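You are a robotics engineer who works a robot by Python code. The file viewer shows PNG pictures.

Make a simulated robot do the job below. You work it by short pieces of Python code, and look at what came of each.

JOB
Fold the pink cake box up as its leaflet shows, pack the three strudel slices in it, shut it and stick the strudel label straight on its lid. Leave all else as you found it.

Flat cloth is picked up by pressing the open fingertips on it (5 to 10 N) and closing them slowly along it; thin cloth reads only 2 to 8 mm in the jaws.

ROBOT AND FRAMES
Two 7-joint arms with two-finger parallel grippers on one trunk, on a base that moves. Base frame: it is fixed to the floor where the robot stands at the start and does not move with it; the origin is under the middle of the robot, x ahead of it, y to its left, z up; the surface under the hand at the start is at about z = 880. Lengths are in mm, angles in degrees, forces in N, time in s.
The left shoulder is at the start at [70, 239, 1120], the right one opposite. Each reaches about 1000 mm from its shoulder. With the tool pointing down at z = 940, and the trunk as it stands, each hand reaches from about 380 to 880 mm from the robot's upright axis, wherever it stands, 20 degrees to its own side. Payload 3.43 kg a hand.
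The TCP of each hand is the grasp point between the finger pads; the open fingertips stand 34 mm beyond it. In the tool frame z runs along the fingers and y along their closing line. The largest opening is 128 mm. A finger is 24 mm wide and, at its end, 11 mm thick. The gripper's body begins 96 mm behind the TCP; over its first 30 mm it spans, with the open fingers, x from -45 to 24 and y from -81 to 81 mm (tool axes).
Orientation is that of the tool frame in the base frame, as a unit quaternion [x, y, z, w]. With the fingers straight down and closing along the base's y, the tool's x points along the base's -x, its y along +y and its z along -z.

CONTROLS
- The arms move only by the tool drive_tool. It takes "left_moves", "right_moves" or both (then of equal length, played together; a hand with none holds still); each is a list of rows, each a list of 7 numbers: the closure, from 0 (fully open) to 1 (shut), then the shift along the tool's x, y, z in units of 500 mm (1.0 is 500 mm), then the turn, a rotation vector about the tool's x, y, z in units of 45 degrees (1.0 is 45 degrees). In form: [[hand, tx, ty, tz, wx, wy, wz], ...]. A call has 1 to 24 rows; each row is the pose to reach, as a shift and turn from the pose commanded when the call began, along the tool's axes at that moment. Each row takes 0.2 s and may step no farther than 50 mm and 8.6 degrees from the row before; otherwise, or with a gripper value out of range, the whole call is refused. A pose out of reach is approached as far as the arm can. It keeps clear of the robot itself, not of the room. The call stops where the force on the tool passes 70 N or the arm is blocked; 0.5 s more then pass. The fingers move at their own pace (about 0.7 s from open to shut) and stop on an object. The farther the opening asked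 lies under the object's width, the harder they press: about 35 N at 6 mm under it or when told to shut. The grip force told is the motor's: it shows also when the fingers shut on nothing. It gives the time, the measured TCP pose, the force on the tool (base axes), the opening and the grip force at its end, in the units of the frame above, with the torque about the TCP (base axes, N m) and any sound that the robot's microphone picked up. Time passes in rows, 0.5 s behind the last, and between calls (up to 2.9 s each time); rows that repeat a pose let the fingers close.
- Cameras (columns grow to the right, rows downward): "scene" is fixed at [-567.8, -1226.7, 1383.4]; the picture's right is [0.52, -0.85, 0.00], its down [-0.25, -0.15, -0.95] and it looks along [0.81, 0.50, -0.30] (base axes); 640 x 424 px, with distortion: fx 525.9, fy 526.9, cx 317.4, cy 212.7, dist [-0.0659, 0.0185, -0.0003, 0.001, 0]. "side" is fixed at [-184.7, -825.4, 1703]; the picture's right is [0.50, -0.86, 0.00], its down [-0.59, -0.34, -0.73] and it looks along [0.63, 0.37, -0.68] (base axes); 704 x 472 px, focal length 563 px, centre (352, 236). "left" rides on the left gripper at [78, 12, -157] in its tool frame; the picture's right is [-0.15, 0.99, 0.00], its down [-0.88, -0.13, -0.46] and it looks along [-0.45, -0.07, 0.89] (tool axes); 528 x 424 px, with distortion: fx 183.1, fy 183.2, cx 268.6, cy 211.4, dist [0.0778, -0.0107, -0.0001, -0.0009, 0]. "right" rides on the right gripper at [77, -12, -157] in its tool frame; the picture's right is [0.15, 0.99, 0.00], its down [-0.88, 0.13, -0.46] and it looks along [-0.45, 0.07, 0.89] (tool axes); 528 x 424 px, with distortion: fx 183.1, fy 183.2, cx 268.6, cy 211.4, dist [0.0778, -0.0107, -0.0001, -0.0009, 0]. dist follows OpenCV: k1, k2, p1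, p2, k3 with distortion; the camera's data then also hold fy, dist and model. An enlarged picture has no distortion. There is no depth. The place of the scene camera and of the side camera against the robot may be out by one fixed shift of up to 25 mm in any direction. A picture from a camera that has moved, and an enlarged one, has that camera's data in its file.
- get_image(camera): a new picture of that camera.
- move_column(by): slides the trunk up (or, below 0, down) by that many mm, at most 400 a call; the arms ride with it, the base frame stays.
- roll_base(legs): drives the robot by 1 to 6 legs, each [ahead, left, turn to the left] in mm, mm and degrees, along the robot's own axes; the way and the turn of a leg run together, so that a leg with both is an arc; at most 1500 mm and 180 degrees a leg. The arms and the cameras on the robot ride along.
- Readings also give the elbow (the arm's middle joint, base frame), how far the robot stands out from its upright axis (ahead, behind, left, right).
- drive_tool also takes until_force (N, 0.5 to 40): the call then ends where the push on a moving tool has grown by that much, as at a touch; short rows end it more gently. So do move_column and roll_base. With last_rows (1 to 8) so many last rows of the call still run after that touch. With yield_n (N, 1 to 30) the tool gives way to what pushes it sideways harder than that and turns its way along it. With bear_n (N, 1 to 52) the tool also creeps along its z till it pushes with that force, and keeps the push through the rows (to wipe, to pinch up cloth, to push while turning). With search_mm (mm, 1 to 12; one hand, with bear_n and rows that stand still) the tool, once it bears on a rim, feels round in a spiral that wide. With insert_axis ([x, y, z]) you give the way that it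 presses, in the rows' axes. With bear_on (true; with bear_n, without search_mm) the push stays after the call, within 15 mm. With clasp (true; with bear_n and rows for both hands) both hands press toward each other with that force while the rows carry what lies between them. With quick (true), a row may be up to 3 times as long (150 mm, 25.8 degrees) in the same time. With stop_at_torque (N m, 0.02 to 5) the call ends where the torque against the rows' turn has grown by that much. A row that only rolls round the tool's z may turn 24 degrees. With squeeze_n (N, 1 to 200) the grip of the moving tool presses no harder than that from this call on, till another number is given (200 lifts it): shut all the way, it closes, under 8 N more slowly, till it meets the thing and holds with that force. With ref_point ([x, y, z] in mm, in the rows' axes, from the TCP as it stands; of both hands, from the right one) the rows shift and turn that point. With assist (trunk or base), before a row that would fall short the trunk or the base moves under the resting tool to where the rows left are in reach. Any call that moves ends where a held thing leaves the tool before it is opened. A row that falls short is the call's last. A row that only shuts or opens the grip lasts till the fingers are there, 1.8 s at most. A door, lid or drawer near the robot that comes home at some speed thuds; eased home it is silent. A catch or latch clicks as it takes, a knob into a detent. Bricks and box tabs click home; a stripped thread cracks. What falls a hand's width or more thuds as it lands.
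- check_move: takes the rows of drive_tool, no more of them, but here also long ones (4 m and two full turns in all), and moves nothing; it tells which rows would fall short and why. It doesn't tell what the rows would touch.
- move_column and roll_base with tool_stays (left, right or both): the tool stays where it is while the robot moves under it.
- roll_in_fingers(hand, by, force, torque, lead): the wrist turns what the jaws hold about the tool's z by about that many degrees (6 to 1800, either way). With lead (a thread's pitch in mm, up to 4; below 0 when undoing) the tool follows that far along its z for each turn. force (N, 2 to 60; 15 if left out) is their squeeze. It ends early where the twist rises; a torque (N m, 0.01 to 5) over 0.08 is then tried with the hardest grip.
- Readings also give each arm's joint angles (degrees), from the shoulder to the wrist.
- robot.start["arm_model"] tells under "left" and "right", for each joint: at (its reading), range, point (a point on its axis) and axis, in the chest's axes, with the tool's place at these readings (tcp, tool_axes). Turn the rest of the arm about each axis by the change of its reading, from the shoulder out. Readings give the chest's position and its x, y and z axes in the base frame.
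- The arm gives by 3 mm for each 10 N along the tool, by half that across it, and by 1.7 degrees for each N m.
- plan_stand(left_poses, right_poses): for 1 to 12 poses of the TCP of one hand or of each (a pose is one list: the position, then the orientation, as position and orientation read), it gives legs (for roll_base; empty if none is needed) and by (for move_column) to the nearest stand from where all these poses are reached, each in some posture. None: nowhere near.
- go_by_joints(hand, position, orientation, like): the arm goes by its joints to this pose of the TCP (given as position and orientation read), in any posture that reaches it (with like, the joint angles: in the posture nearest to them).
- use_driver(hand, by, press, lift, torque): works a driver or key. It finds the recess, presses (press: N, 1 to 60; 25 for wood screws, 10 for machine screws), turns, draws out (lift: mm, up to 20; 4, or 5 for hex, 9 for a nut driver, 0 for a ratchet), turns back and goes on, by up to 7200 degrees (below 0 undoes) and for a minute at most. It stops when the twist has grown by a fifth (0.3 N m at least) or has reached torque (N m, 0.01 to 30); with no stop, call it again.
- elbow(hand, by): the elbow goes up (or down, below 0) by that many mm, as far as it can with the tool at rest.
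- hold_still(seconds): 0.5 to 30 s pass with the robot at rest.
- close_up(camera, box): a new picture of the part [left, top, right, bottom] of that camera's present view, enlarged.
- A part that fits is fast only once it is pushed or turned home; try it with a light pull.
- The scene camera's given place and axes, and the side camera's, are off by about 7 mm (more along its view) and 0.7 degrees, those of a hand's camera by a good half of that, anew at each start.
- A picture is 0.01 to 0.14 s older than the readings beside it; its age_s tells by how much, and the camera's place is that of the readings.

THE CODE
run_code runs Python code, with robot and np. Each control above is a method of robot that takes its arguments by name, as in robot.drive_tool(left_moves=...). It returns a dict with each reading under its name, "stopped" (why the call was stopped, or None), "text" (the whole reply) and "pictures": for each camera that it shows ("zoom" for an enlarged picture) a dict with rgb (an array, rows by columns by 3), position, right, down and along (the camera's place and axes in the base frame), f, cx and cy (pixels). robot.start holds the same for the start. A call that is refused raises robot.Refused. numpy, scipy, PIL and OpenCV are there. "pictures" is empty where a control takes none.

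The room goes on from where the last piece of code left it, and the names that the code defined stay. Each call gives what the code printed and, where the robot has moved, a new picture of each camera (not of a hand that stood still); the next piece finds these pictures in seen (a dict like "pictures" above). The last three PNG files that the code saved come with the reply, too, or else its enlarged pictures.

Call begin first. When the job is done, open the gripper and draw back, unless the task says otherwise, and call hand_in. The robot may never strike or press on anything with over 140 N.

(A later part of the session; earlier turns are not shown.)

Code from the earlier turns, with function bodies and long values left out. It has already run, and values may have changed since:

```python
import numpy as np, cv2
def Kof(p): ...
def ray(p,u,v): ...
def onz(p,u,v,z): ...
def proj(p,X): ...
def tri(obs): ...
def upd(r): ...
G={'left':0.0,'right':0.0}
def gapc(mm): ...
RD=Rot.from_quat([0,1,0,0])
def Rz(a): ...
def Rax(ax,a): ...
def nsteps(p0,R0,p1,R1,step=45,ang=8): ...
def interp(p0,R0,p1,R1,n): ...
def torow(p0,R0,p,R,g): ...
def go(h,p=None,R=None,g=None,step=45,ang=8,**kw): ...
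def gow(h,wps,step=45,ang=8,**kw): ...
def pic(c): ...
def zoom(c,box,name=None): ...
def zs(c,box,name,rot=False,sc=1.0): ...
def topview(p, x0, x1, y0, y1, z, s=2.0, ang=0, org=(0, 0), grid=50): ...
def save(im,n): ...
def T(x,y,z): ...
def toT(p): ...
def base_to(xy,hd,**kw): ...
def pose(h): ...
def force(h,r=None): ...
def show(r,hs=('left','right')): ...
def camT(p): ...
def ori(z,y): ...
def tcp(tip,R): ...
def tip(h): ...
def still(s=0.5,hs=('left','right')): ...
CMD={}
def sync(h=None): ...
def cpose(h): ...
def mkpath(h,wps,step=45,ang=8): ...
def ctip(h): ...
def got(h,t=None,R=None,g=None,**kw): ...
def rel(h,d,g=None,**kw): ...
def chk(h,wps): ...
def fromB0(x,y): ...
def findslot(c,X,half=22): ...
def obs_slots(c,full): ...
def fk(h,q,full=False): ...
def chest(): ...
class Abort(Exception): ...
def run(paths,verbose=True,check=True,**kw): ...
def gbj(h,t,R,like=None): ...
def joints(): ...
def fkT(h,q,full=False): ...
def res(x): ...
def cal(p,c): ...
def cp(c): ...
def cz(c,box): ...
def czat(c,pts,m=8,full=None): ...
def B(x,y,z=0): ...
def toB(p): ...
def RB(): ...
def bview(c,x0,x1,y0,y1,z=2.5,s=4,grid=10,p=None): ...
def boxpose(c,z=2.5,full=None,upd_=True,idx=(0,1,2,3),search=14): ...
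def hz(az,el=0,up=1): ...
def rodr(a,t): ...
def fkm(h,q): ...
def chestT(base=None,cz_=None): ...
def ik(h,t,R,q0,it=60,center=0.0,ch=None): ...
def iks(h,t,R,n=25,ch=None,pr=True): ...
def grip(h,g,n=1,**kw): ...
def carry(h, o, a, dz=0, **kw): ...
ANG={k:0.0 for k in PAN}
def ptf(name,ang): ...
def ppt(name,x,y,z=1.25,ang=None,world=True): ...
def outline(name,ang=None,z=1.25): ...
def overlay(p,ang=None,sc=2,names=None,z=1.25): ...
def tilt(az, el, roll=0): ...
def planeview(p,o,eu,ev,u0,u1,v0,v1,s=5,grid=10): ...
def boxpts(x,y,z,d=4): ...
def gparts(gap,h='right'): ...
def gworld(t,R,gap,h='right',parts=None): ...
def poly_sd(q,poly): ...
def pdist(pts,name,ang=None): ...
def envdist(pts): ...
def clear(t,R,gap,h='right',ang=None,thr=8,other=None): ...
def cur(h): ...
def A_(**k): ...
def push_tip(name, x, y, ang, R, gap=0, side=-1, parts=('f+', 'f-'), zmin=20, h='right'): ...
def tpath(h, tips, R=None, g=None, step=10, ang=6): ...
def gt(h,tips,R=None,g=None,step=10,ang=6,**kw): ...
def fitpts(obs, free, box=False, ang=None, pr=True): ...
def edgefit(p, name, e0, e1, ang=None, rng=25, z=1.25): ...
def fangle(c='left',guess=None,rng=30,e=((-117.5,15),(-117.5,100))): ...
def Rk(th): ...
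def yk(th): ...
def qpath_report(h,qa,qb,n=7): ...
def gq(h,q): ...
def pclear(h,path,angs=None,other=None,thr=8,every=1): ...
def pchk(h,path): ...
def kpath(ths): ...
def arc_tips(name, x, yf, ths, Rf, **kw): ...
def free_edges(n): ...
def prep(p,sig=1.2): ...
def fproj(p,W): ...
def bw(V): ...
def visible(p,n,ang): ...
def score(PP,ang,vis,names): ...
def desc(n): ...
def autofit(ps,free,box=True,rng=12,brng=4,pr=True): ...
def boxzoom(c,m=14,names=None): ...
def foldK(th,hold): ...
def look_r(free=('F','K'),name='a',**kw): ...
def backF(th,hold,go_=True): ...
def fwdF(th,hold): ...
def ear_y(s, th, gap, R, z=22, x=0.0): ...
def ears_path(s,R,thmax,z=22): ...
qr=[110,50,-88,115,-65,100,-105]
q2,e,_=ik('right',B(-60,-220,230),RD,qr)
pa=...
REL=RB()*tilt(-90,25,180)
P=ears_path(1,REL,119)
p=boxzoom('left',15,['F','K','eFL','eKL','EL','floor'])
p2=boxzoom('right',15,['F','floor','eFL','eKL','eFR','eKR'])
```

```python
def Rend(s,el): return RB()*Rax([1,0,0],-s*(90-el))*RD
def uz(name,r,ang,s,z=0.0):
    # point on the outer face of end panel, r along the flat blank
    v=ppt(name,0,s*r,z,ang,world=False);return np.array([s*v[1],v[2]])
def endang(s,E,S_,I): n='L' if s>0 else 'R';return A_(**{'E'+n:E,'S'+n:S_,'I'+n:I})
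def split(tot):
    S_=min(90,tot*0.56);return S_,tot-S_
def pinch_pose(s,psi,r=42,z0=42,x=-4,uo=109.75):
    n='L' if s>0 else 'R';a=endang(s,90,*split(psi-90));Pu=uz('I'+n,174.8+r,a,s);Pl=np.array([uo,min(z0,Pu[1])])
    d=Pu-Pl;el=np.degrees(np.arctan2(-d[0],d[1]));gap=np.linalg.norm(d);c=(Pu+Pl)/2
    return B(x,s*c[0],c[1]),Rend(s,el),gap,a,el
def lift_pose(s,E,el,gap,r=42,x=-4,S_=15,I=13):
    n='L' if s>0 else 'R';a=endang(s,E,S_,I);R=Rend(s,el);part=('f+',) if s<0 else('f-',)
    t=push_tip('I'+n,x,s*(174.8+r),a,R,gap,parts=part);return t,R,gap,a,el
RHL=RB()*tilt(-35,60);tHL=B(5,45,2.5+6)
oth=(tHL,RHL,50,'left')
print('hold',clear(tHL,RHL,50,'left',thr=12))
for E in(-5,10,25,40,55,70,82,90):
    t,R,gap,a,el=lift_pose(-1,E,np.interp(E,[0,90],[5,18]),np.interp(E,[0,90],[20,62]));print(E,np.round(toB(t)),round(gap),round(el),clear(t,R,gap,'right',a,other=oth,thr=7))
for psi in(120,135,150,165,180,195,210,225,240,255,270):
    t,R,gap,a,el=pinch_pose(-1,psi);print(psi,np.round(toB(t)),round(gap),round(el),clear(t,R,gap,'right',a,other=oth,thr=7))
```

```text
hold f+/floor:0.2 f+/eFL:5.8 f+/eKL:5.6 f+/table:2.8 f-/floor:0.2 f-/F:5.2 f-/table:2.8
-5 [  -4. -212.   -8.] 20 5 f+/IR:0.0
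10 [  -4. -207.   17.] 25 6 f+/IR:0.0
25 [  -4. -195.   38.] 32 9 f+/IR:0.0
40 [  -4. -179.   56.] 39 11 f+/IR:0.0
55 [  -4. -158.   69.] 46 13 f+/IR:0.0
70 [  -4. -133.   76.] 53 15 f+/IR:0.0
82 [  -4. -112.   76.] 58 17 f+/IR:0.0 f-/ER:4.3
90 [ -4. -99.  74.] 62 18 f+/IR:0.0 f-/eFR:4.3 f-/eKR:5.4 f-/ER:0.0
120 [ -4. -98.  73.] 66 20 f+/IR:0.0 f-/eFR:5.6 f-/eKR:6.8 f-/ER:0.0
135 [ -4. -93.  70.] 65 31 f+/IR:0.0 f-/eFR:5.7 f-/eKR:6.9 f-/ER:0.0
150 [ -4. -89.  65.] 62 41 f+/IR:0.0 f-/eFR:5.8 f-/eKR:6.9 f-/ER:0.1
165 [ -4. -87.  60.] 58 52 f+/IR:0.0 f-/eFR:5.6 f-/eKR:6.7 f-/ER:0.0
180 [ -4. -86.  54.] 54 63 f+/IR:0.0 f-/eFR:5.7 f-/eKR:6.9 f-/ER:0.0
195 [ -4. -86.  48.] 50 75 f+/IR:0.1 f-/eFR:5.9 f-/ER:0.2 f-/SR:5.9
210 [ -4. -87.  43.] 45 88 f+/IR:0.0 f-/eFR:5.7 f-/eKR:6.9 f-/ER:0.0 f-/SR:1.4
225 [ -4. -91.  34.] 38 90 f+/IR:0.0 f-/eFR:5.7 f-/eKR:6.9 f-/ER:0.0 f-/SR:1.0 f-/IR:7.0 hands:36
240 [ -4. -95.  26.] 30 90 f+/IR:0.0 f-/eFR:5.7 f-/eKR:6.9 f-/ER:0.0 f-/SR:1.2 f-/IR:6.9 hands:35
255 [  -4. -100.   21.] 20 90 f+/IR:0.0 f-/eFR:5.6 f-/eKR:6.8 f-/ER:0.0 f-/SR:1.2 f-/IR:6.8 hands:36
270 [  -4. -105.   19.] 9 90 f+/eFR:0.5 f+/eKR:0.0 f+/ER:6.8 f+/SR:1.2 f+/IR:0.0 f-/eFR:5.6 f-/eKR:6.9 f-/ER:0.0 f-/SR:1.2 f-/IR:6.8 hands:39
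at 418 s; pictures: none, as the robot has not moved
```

```python
gt('left',[B(0,190,60),(B(0,250,150),RB()*tilt(-90,60,180))],step=30)
rel('right',[0,0,9],step=4);sync('right')
gt('right',[B(-14,-10,120),(B(-30,-290,130),Rend(-1,60),gapc(20))],step=35)
RHL=RB()*tilt(-35,62);tHL=B(8,38,2.5+5.5)
pa=tpath('left',[(B(-30,200,170),Rz(20)*RD,gapc(50)),(tHL+[-15,15,110],RHL),(tHL+[0,0,10],RHL)],step=25,ang=8)
pclear('left',pa,other=cur('right'),thr=7,every=2)
if pchk('left',pa):
    run({'left':pa})
    r=rel('left',[0,0,-16],step=3,until_force=3);print(toB(tip('left')))
    rel('left',[0,0,-9])
joints()
t,R,gap,a,el=lift_pose(-1,-5,5,20)
pa=tpath('right',[(B(-4,-275,20),Rend(-1,20)),(B(-4,-265,-30),Rend(-1,5)),(B(-4,-212,-30),Rend(-1,5))],step=25,ang=8)
pclear('right',pa,other=cur('left'),thr=10);pchk('right',pa)
```

```text
L tip [  59.2  301.8 1030. ] z [ 0.01 -0.5  -0.87] y [-1.   -0.02 -0.  ] F [-0.1 -0.3 -1.3] gap 127.5 gf 0.1
R tip [ 51.9  40.9 885.5] z [ 0.  0. -1.] y [-0.02  1.    0.  ] F [-0.1  0.7  0.2] gap 60.0 gf 0.0
R tip [  37.8 -238.5 1009.4] z [-0.01  0.5  -0.87] y [-0.01  0.87  0.5 ] F [-0.6 -0.1 -1. ] gap 20.1 gf 0.0
every row is in reach
L tip [ 71.   89.5 898.5] z [ 0.39 -0.26 -0.88] y [0.56 0.83 0.01] F [0.5 0.6 0.1] gap 49.9 gf 0.0
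L tip [ 70.7  88.6 888.1] z [ 0.39 -0.26 -0.88] y [0.56 0.83 0.  ] F [-0.2 -0.5  0.5] gap 49.9 gf 0.0
STOPPED stopped in row 6 (left hand): the force on the tool changed by as much as was asked; the commanded pose now lies on the row's line, as far along as the tool got
[ 7.48 36.06  7.74]
L tip [ 71.   88.6 887.8] z [ 0.4  -0.26 -0.88] y [0.56 0.83 0.01] F [-1.3  0.3 17.4] gap 50.1 gf 0.1
left [87.2, 37.4, -89.3, 129.3, -117.0, 75.5, -120.0] elbow [ -63.  500. 1125.]
right [96.8, 65.8, -82.0, 111.7, -61.8, 80.1, -132.9] elbow [-210. -595. 1169.]
10 [  -4. -230.  -30.] f+/IR:8.9
11 [  -4. -212.  -30.] f+/IR:7.2
every row is in reach
at 433 s; pictures: scene, right, left, side
```

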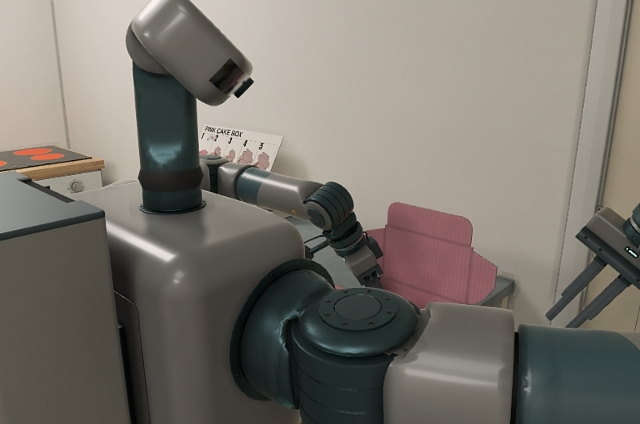

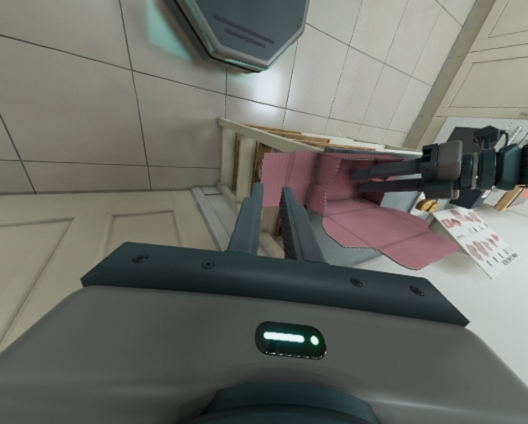

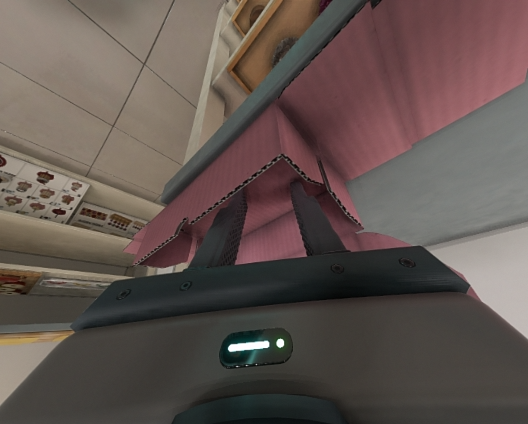

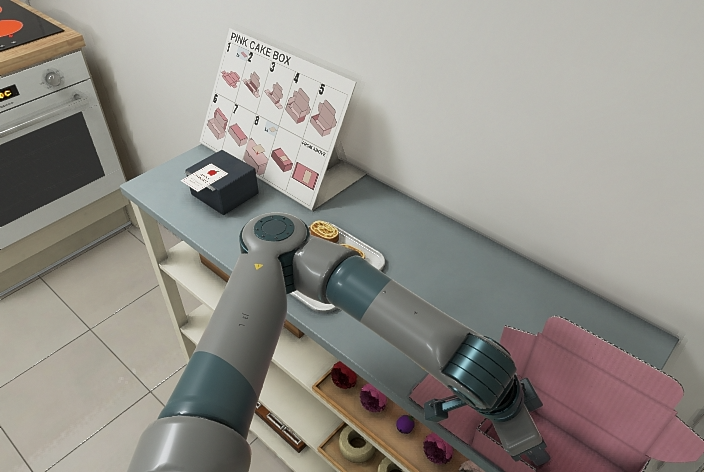

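```python
autofit([boxzoom('right',15),boxzoom('left',10,['F','eFL','eKL','EL'])],['F','K'],rng=3,brng=2)
pa=tpath('right',[(B(-4,-275,20),Rend(-1,20)),(B(-4,-265,-34),Rend(-1,5)),(B(-4,-212,-34),Rend(-1,5))],step=25,ang=8)
run({'right':pa});joints()
def poses2path(h,L,step=8,ang=5): return tpath(h,[(t,R,gapc(gap)) for t,R,gap,*_ in L],step=step,ang=ang)
L=[lift_pose(-1,E,np.interp(E,[0,90],[5,18]),np.interp(E,[0,90],[20,62])) for E in(-8,0,10,20,30,40,50,60,70,78)]
run({'right':poses2path('right',L[:6])});run({'right':poses2path('right',L[6:])})
ANG.update(ER=78,SR=15,IR=13)
p=boxzoom('right',15,['ER','IR','eFR','eKR']);autofit(p,['ER','SR','IR'],box=False,rng=12);save(overlay(p),'a')
```

```text
box [64.9 51.5] 1.0 {'F': 87.4, 'K': 88.5}
R tip [  63.8 -160.3  847. ] z [-0.02  1.   -0.09] y [0.   0.09 1.  ] F [-0.4  0.5 -0.1] gap 20.1 gf 0.1
left [87.3, 37.4, -89.3, 129.3, -117.0, 75.5, -120.0] elbow [ -63.  499. 1123.]
right [20.7, 40.1, -16.6, 90.0, -53.9, 78.7, -168.9] elbow [-264. -486.  843.]
R tip [  62.8 -126.2  934.6] z [-0.02  0.98 -0.19] y [0.   0.19 0.98] F [ 0.1 -0.5 -0.7] gap 38.4 gf 0.0
R tip [ 61.9 -69.1 956.9] z [-0.01  0.96 -0.28] y [-0.01  0.28  0.96] F [-0.1 -1.3 -0.7] gap 56.4 gf 0.0
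box [64.9 51.5] 1.0 {'ER': 83.1, 'SR': 4.4, 'IR': 12.1}
at 443 s; pictures: scene, right, side, a.png
```

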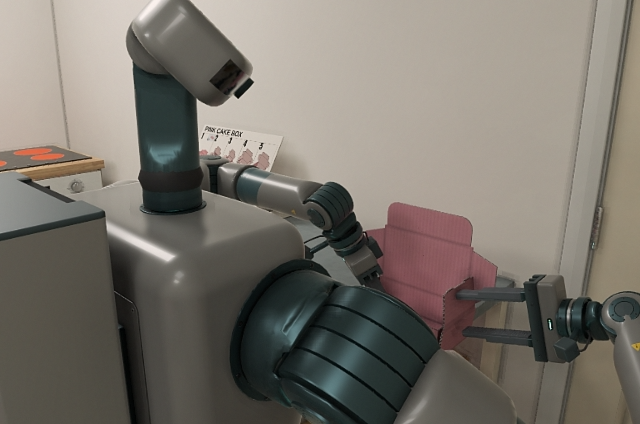

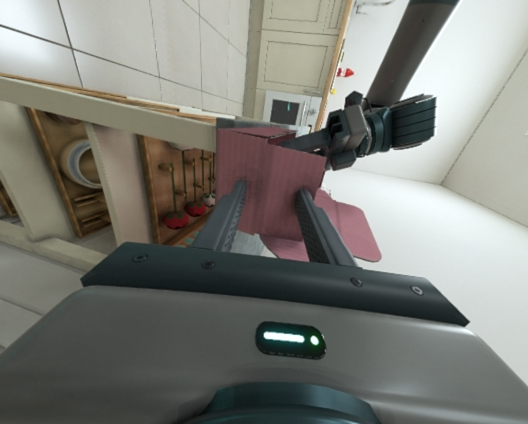

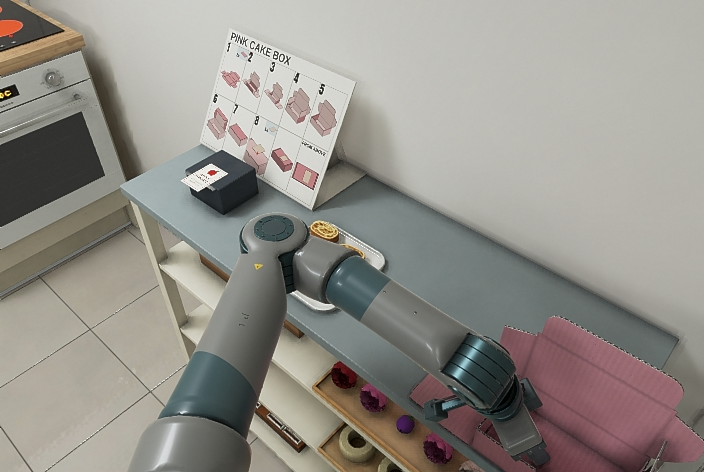

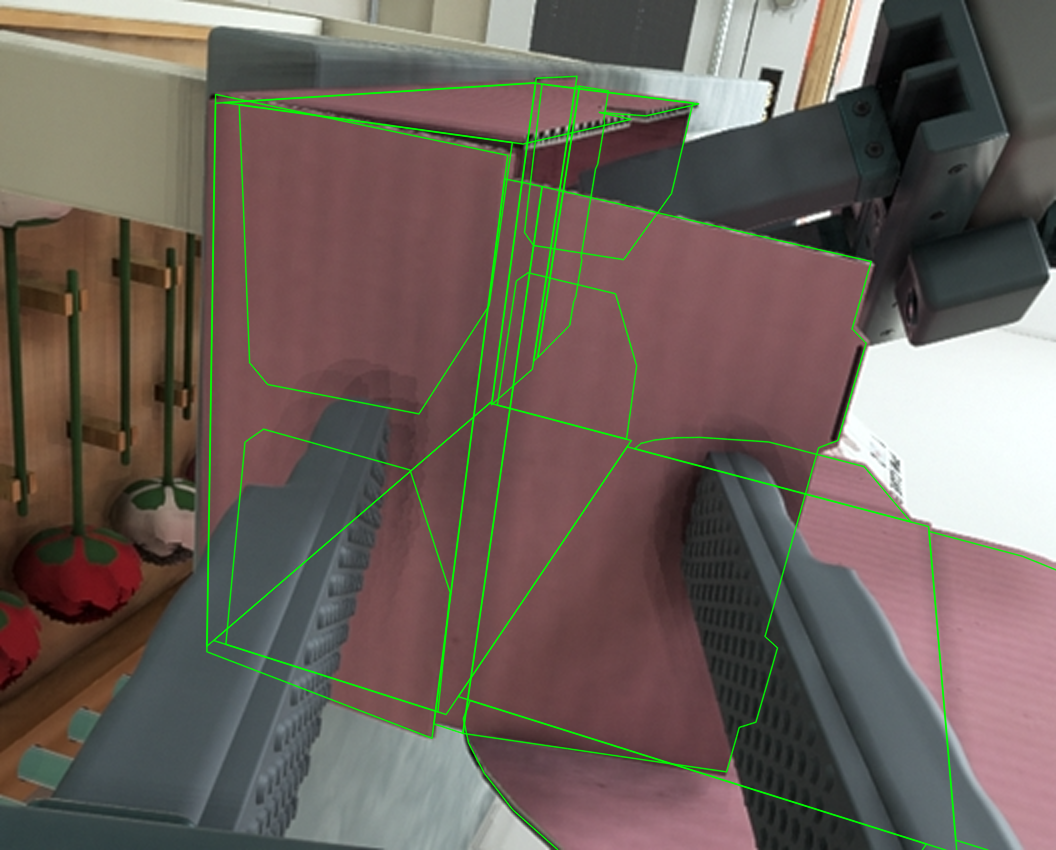

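```python
joints()
L=[pinch_pose(-1,psi) for psi in(112,120,135,150,165,180)]
pa=poses2path('right',L,step=6,ang=4)
run({'right':pa[:len(pa)//2]});run({'right':pa[len(pa)//2:]});joints()
ANG.update(L[-1][3])
p=boxzoom('right',15,['ER','IR','eFR','eKR']);autofit(p,['ER','SR','IR'],box=False,rng=10);save(overlay(p),'a');save(cv2.resize(p['rgb'],None,fx=2,fy=2),'b')
```

```text
left [87.3, 37.4, -89.3, 129.3, -117.0, 75.5, -119.9] elbow [ -63.  499. 1123.]
right [35.5, 41.2, -25.3, 108.9, -67.0, 68.8, -139.9] elbow [-197. -487.  890.]
R tip [ 62.3 -42.5 949.3] z [-0.01  0.86 -0.51] y [-0.01  0.51  0.86] F [ 0.9 -1.9  2.6] gap 64.0 gf 0.0
R tip [ 63.  -32.6 935.4] z [-0.01  0.45 -0.9 ] y [-0.02  0.89  0.45] F [ 1.1 -0.7  1.4] gap 54.8 gf 0.2
left [87.3, 37.4, -89.3, 129.4, -117.1, 75.6, -119.8] elbow [ -63.  499. 1123.]
right [67.0, 32.6, -51.6, 112.9, -91.3, 94.7, -106.8] elbow [ -59. -424. 1017.]
box [64.9 51.5] 1.0 {'ER': 91.7, 'SR': 47.2, 'IR': 39.3}
at 448 s; pictures: scene, right, side, a.png, b.png
```

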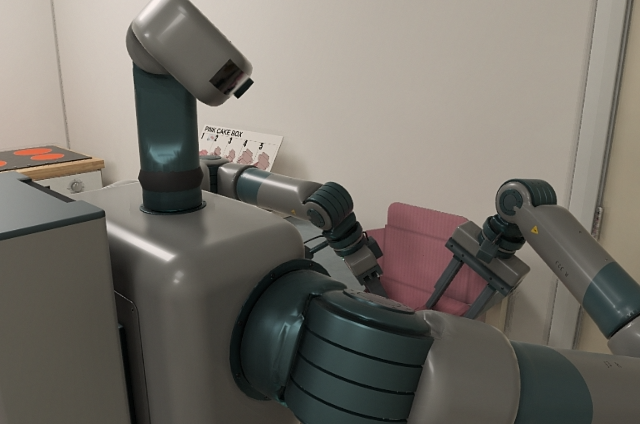

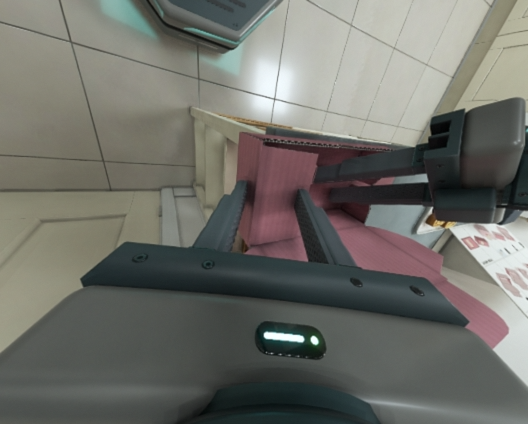

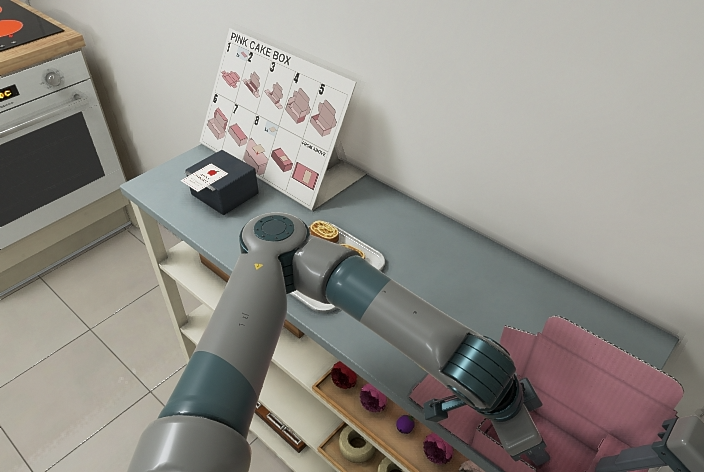

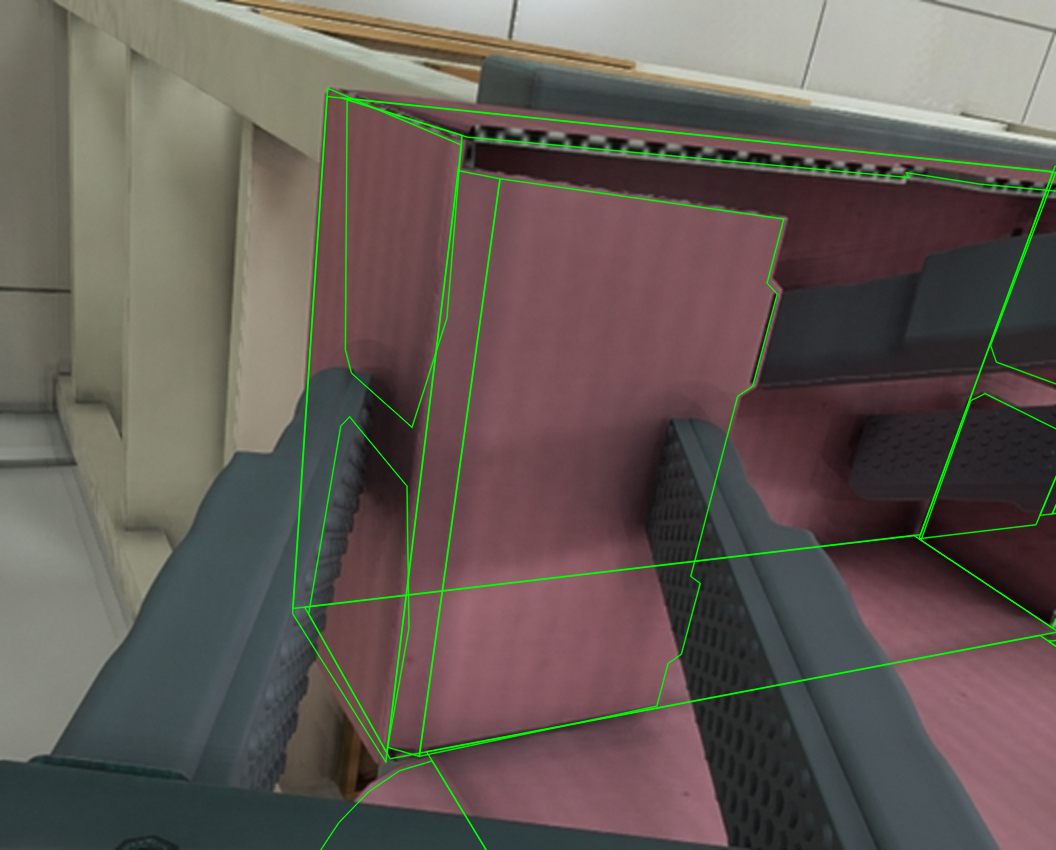

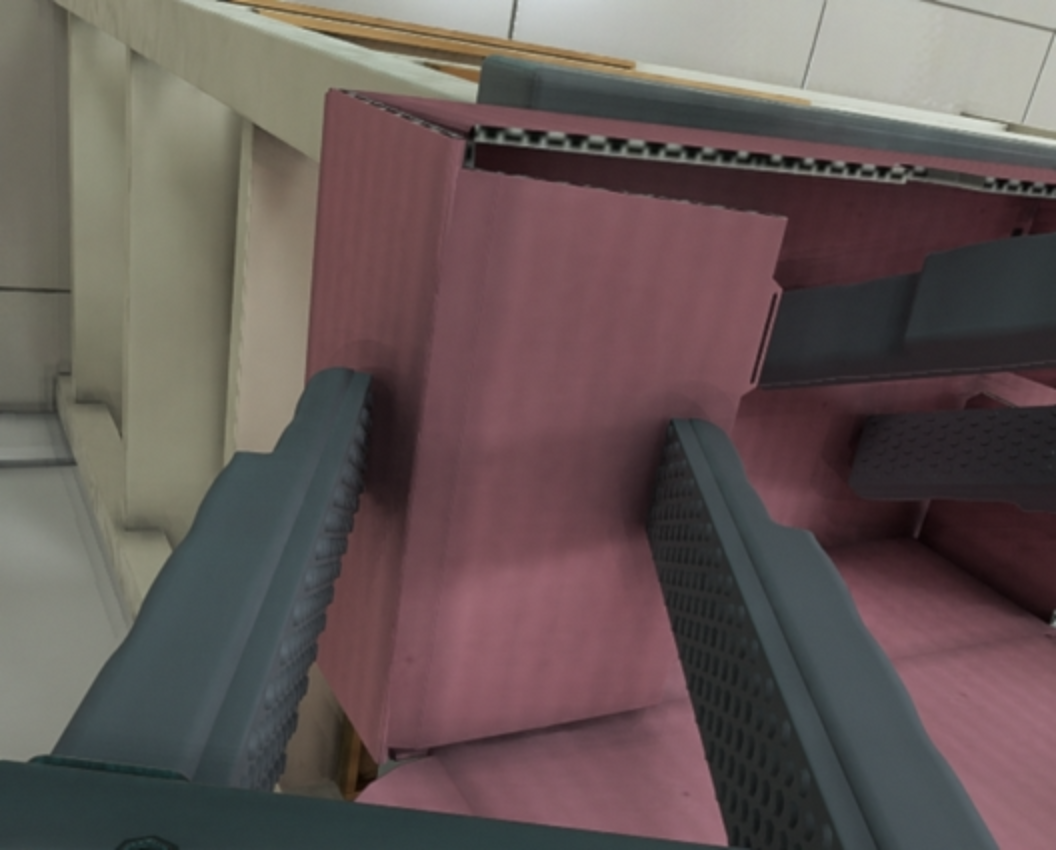

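```python
L=[pinch_pose(-1,psi,uo=110.3) for psi in(188,195,203,210,218,225,233,240)]
pa=poses2path('right',L,step=5,ang=4)
run({'right':pa[:len(pa)//2]});run({'right':pa[len(pa)//2:]});print(force('left'))
ANG.update(L[-1][3])
p=boxzoom('right',25,['ER','IR','eFR','eKR']);autofit(p,['ER','SR','IR'],box=False,rng=8);save(overlay(p),'a');save(cv2.resize(p['rgb'],None,fx=2,fy=2),'b')
```

```text
R tip [ 63.6 -35.2 926.4] z [-0.    0.14 -0.99] y [-0.02  0.99  0.14] F [-1.3 -0.1  1.8] gap 47.6 gf 0.4
R tip [ 63.6 -42.2 906.6] z [ 0. -0. -1.] y [-0.02  1.   -0.  ] F [-0.5  1.   2.6] gap 30.7 gf 1.3
[-1.99 -0.73 18.7 ]
box [64.9 51.5] 1.0 {'ER': 104.0, 'SR': 85.8, 'IR': 65.5}
at 452 s; pictures: scene, right, side, a.png, b.png
```

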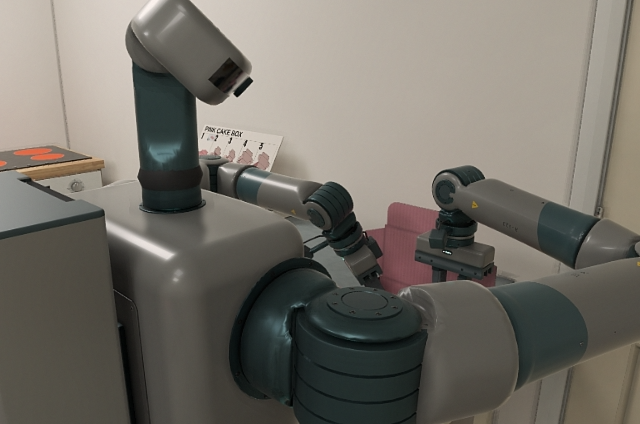

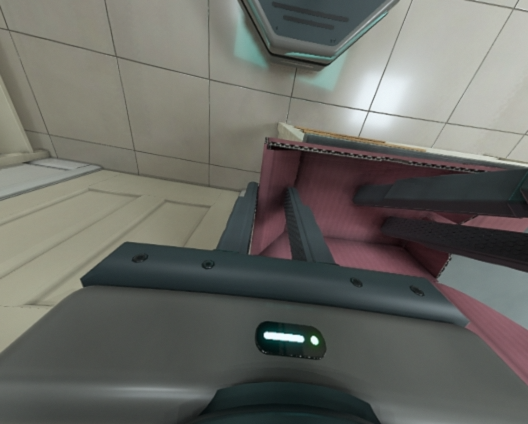

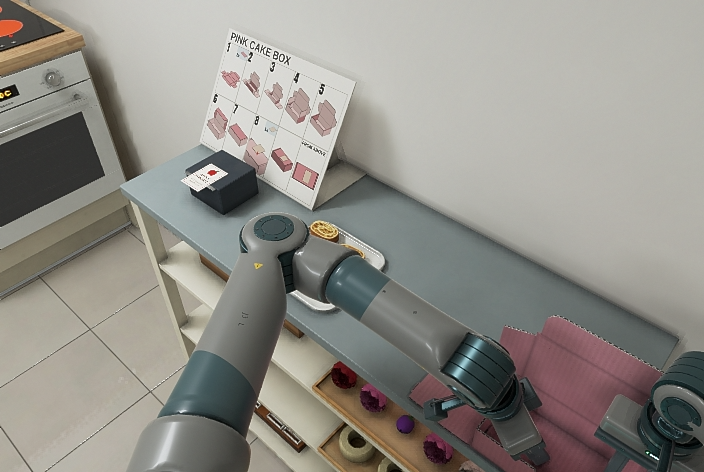

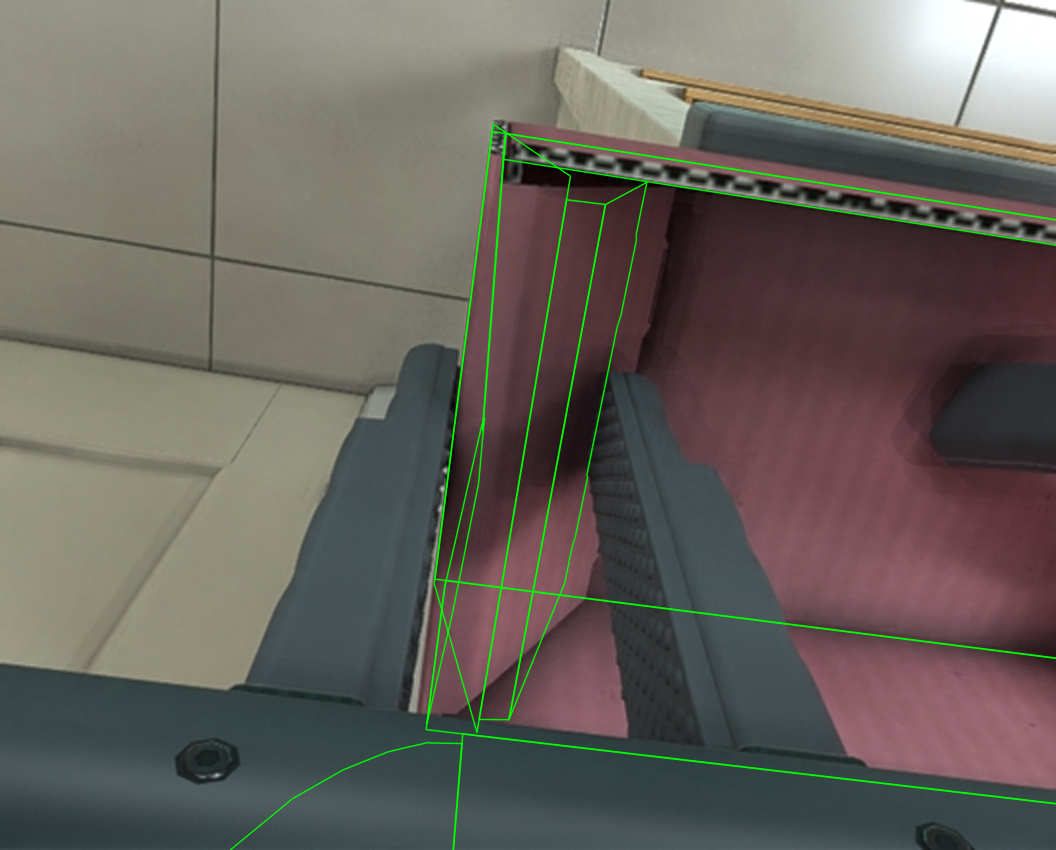

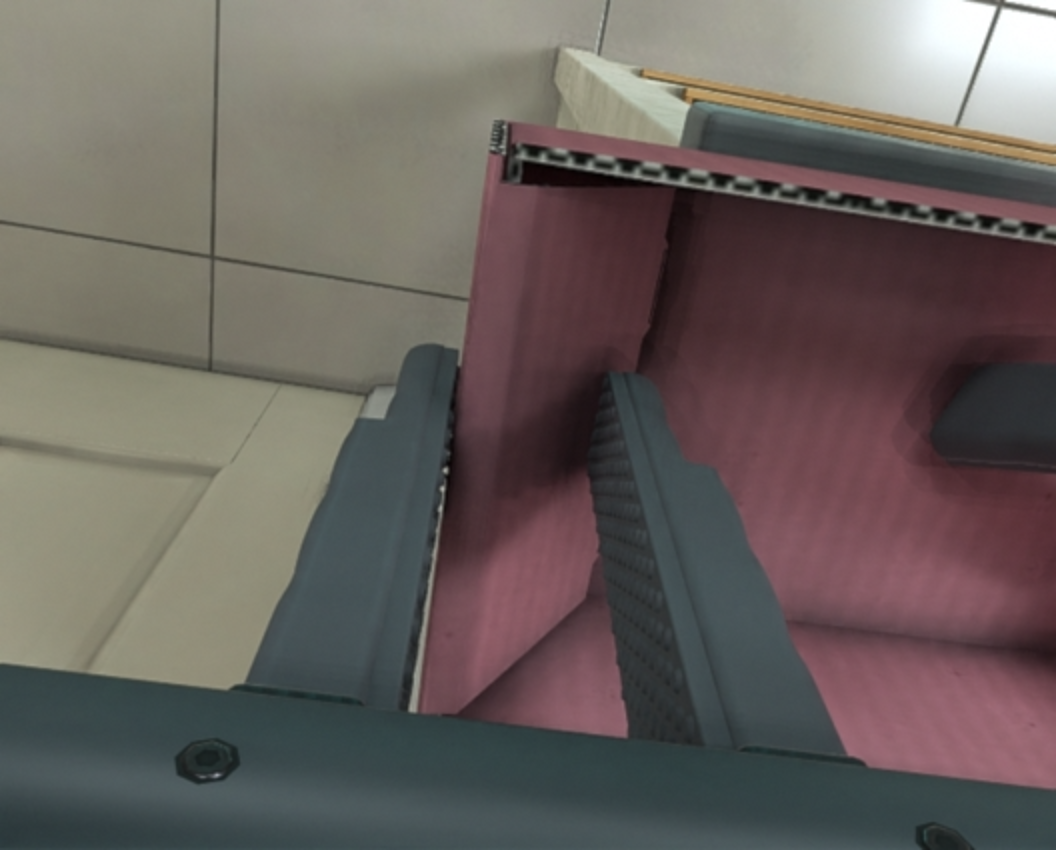

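```python
L=[pinch_pose(-1,psi,uo=110.0) for psi in(245,250,255,260,264,268)]
pa=poses2path('right',L,step=5,ang=4)
pa=[w for w in pa for _ in range(2)]
r=run({'right':pa},squeeze_n=20)
t,R,gap,a,el=pinch_pose(-1,270,uo=110.0)
r=run({'right':[(tcp(t,R),R,gapc(5))]*4});print(r['text'])
ANG.update(ER=90,SR=90,IR=90)
p=boxzoom('right',35,['ER','IR','eFR','eKR']);save(cv2.resize(p['rgb'],None,fx=2,fy=2),'b')
p=boxzoom('left',10,['ER','IR','eFR','eKR']);save(cv2.resize(p['rgb'],None,fx=2,fy=2),'c')
```

```text
R tip [ 63.6 -47.1 904.6] z [ 0.01  0.02 -1.  ] y [-0.02  1.    0.02] F [-0.7  5.9 12.5] gap 18.6 gf 19.2
R tip [ 63.6 -47.3 904.6] z [ 0.    0.02 -1.  ] y [-0.02  1.    0.02] F [-1.3  6.  14.7] gap 18.4 gf 18.3
time: 455.1
left_position: [296.1, -842.3, 918.3]
left_orientation: [0.378, 0.892, -0.097, 0.229]
left_ft_force: [0.0, -1.3, 17.3]
left_mean force: [-0.99, -1.8, 17.09]
left_ft_torque: [-0.1, -0.02, 0.05]
left_finger_gap: 50.1
left_grasp_force: 0.1
left_joint angles: [87.1, 37.3, -89.4, 129.2, -117.3, 75.4, -119.8]
left_elbow: [262.7, -426.9, 1124.0]
right_position: [271.5, -988.3, 938.6]
right_orientation: [0.095, 0.995, 0.01, 0.003]
right_ft_force: [0.0, 6.1, 14.7]
right_mean force: [0.57, 6.82, 13.65]
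right_ft_torque: [0.59, 0.01, 0.04]
right_finger_gap: 18.4
right_grasp_force: 18.3
right_joint angles: [86.0, 27.0, -79.4, 108.7, -90.7, 98.3, -99.2]
right_elbow: [122.5, -1292.8, 1120.8]
right joints allow a turn about the tool's z of: [270.0, -70.0]
trunk travel left (down, up): [-621.0, 319.0]
robot x, y, heading: [-254.4, -806.1, -11.3]
stands out: [596.0, 299.0, 542.0, 475.0]
chest position: [-252.7, -804.1, 1141.4]
chest axes: [[0.9803, -0.1973, -0.0016], [0.1973, 0.9803, -0.0008], [0.0017, 0.0005, 1.0]]
at 455 s; pictures: scene, right, side, b.png, c.png
```

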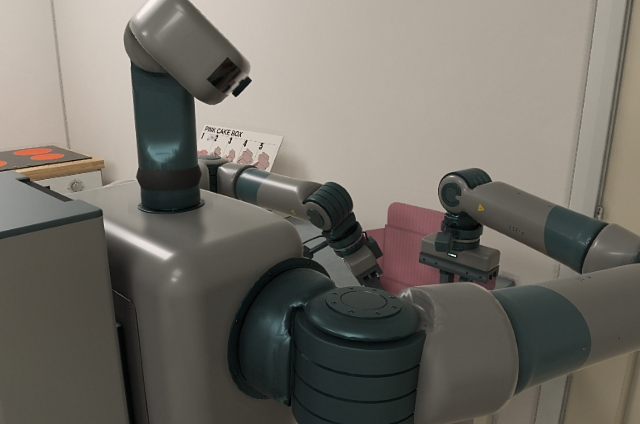

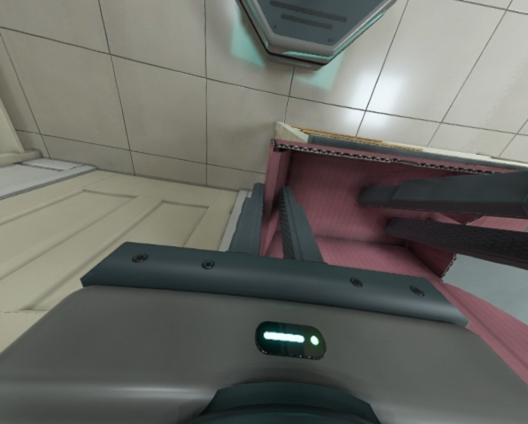

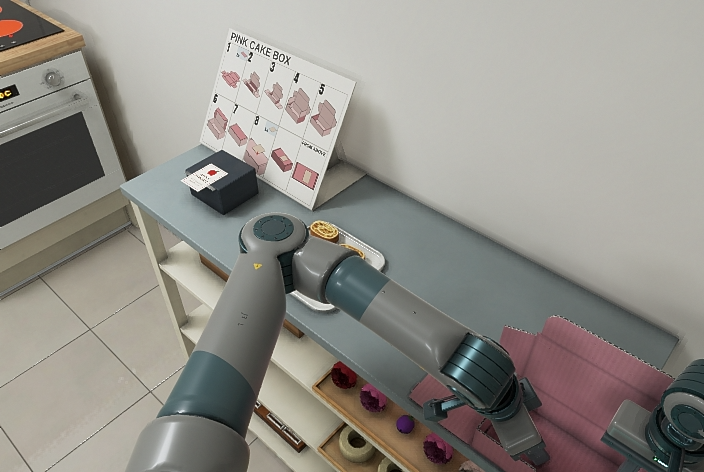

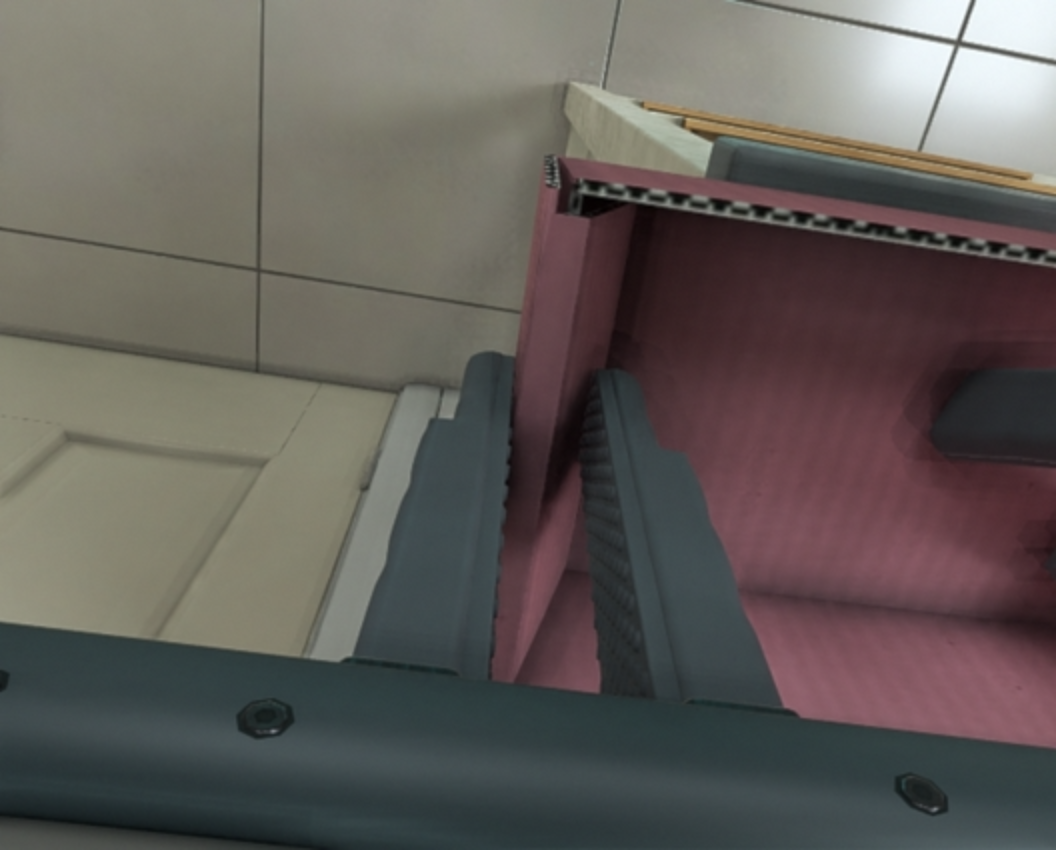

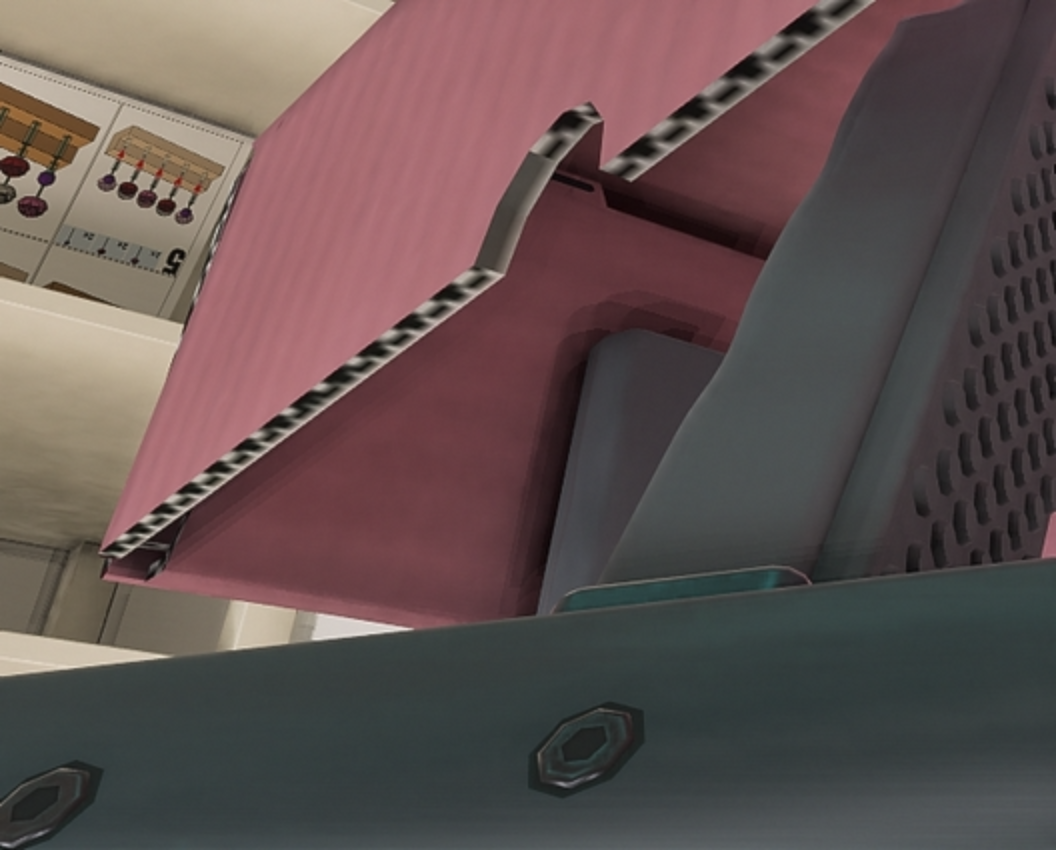

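```python
print(toB(ctip('right')),toB(tip('right')))
def nudge(h,d,n=2,**kw):
    p,R=CMD[h];d=RB().apply(d);r=run({h:[(p+d*(i+1)/n,R,G[h]) for i in range(n)]+[(p+d,R,G[h])]*2},check=False,**kw);return r
r=nudge('right',[0,2.5,3]);r=nudge('right',[0,1,3]);r=nudge('right',[0,0,1.5])
print(r['text'][:60])
p=boxzoom('left',10,['ER','IR','eFR','eKR']);save(cv2.resize(p['rgb'],None,fx=2,fy=2),'c')
```

```text
[  -4.   -105.23   18.75] [ -3.01 -98.72  24.21]
R tip [ 63.7 -47.4 904.7] z [ 0.    0.02 -1.  ] y [-0.02  1.    0.02] F [0.3 3.4 8.1] gap 18.2 gf 18.4
R tip [ 63.5 -47.  904.9] z [ 0.    0.01 -1.  ] y [-0.02  1.    0.01] F [1.1 0.  1.4] gap 18.1 gf 17.3
R tip [ 64.1 -48.4 905.7] z [ 0.    0.01 -1.  ] y [-0.02  1.    0.01] F [ 1.3  0.3 -1.9] gap 16.7 gf 17.9
time: 458.0
left_position: [296.2, -842.5, 918.4]
left_orien
at 458 s; pictures: scene, side, c.png
```

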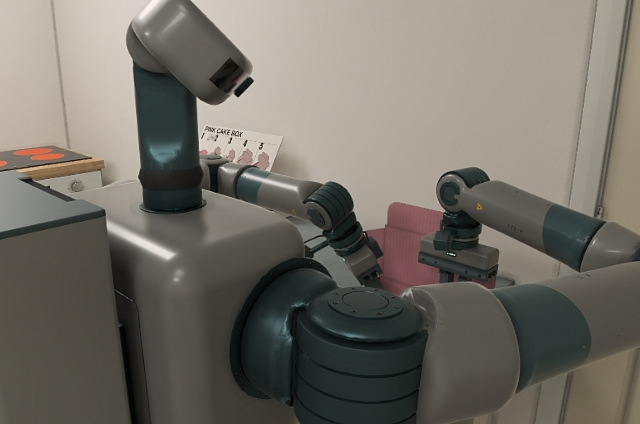

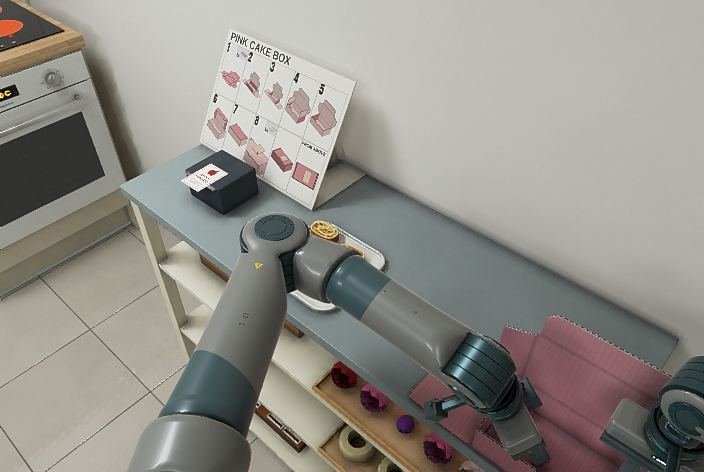

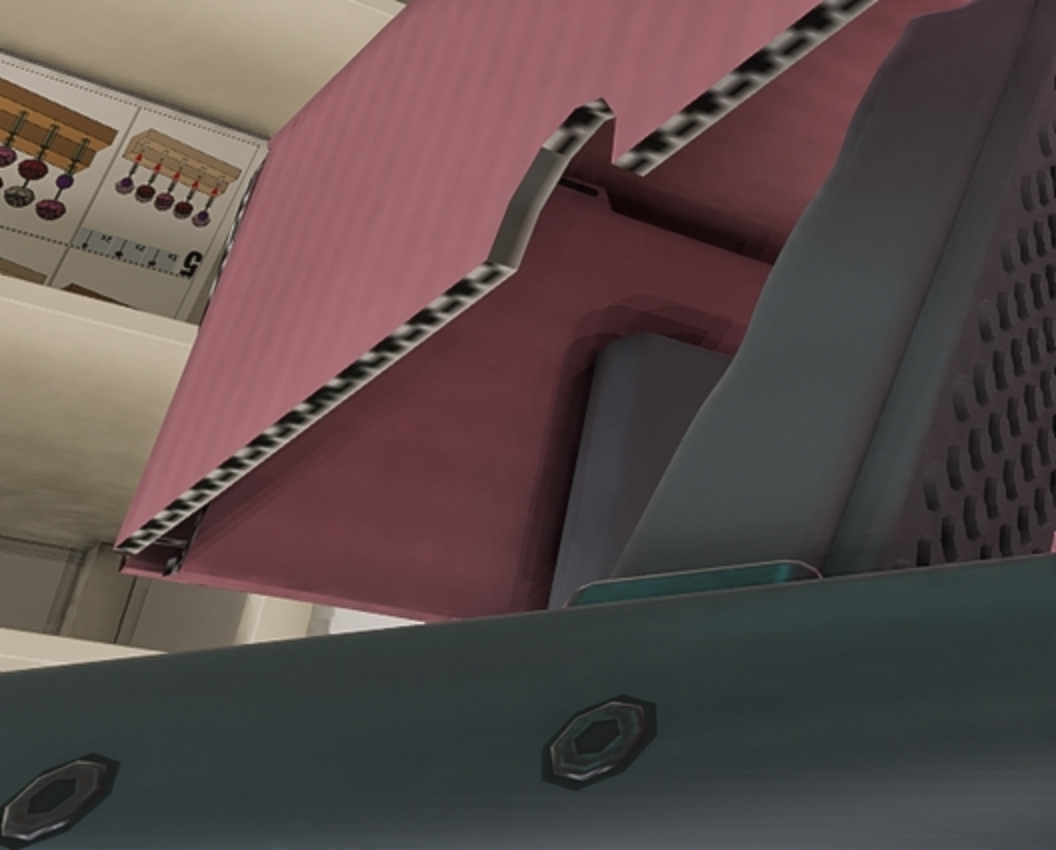

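```python
r=nudge('right',[0,-1.5,0.5],squeeze_n=30)
r=nudge('right',[0,-1,0])
print(r['text'][-300:])
p=boxzoom('left',10,['ER','IR','eFR','eKR']);save(cv2.resize(p['rgb'],None,fx=2,fy=2),'c')
```

```text
R tip [ 62.4 -52.3 906.1] z [ 0.   -0.01 -1.  ] y [-0.02  1.   -0.01] F [ 1.1 -4.4 -1.1] gap 8.3 gf 26.8
R tip [ 62.5 -52.4 906.1] z [ 0. -0. -1.] y [-0.02  1.   -0.  ] F [ 1.3 -2.9 -1.1] gap 8.3 gf 26.4
bout the tool's z of: [270.0, -70.0]
trunk travel left (down, up): [-621.0, 319.0]
robot x, y, heading: [-254.4, -806.1, -11.3]
stands out: [596.0, 299.0, 541.0, 472.0]
chest position: [-251.0, -806.4, 1141.6]
chest axes: [[0.9804, -0.1972, -0.0029], [0.1972, 0.9804, 0.0001], [0.0028, -0.0007, 1.0]]
at 460 s; pictures: scene, right, side, c.png
```

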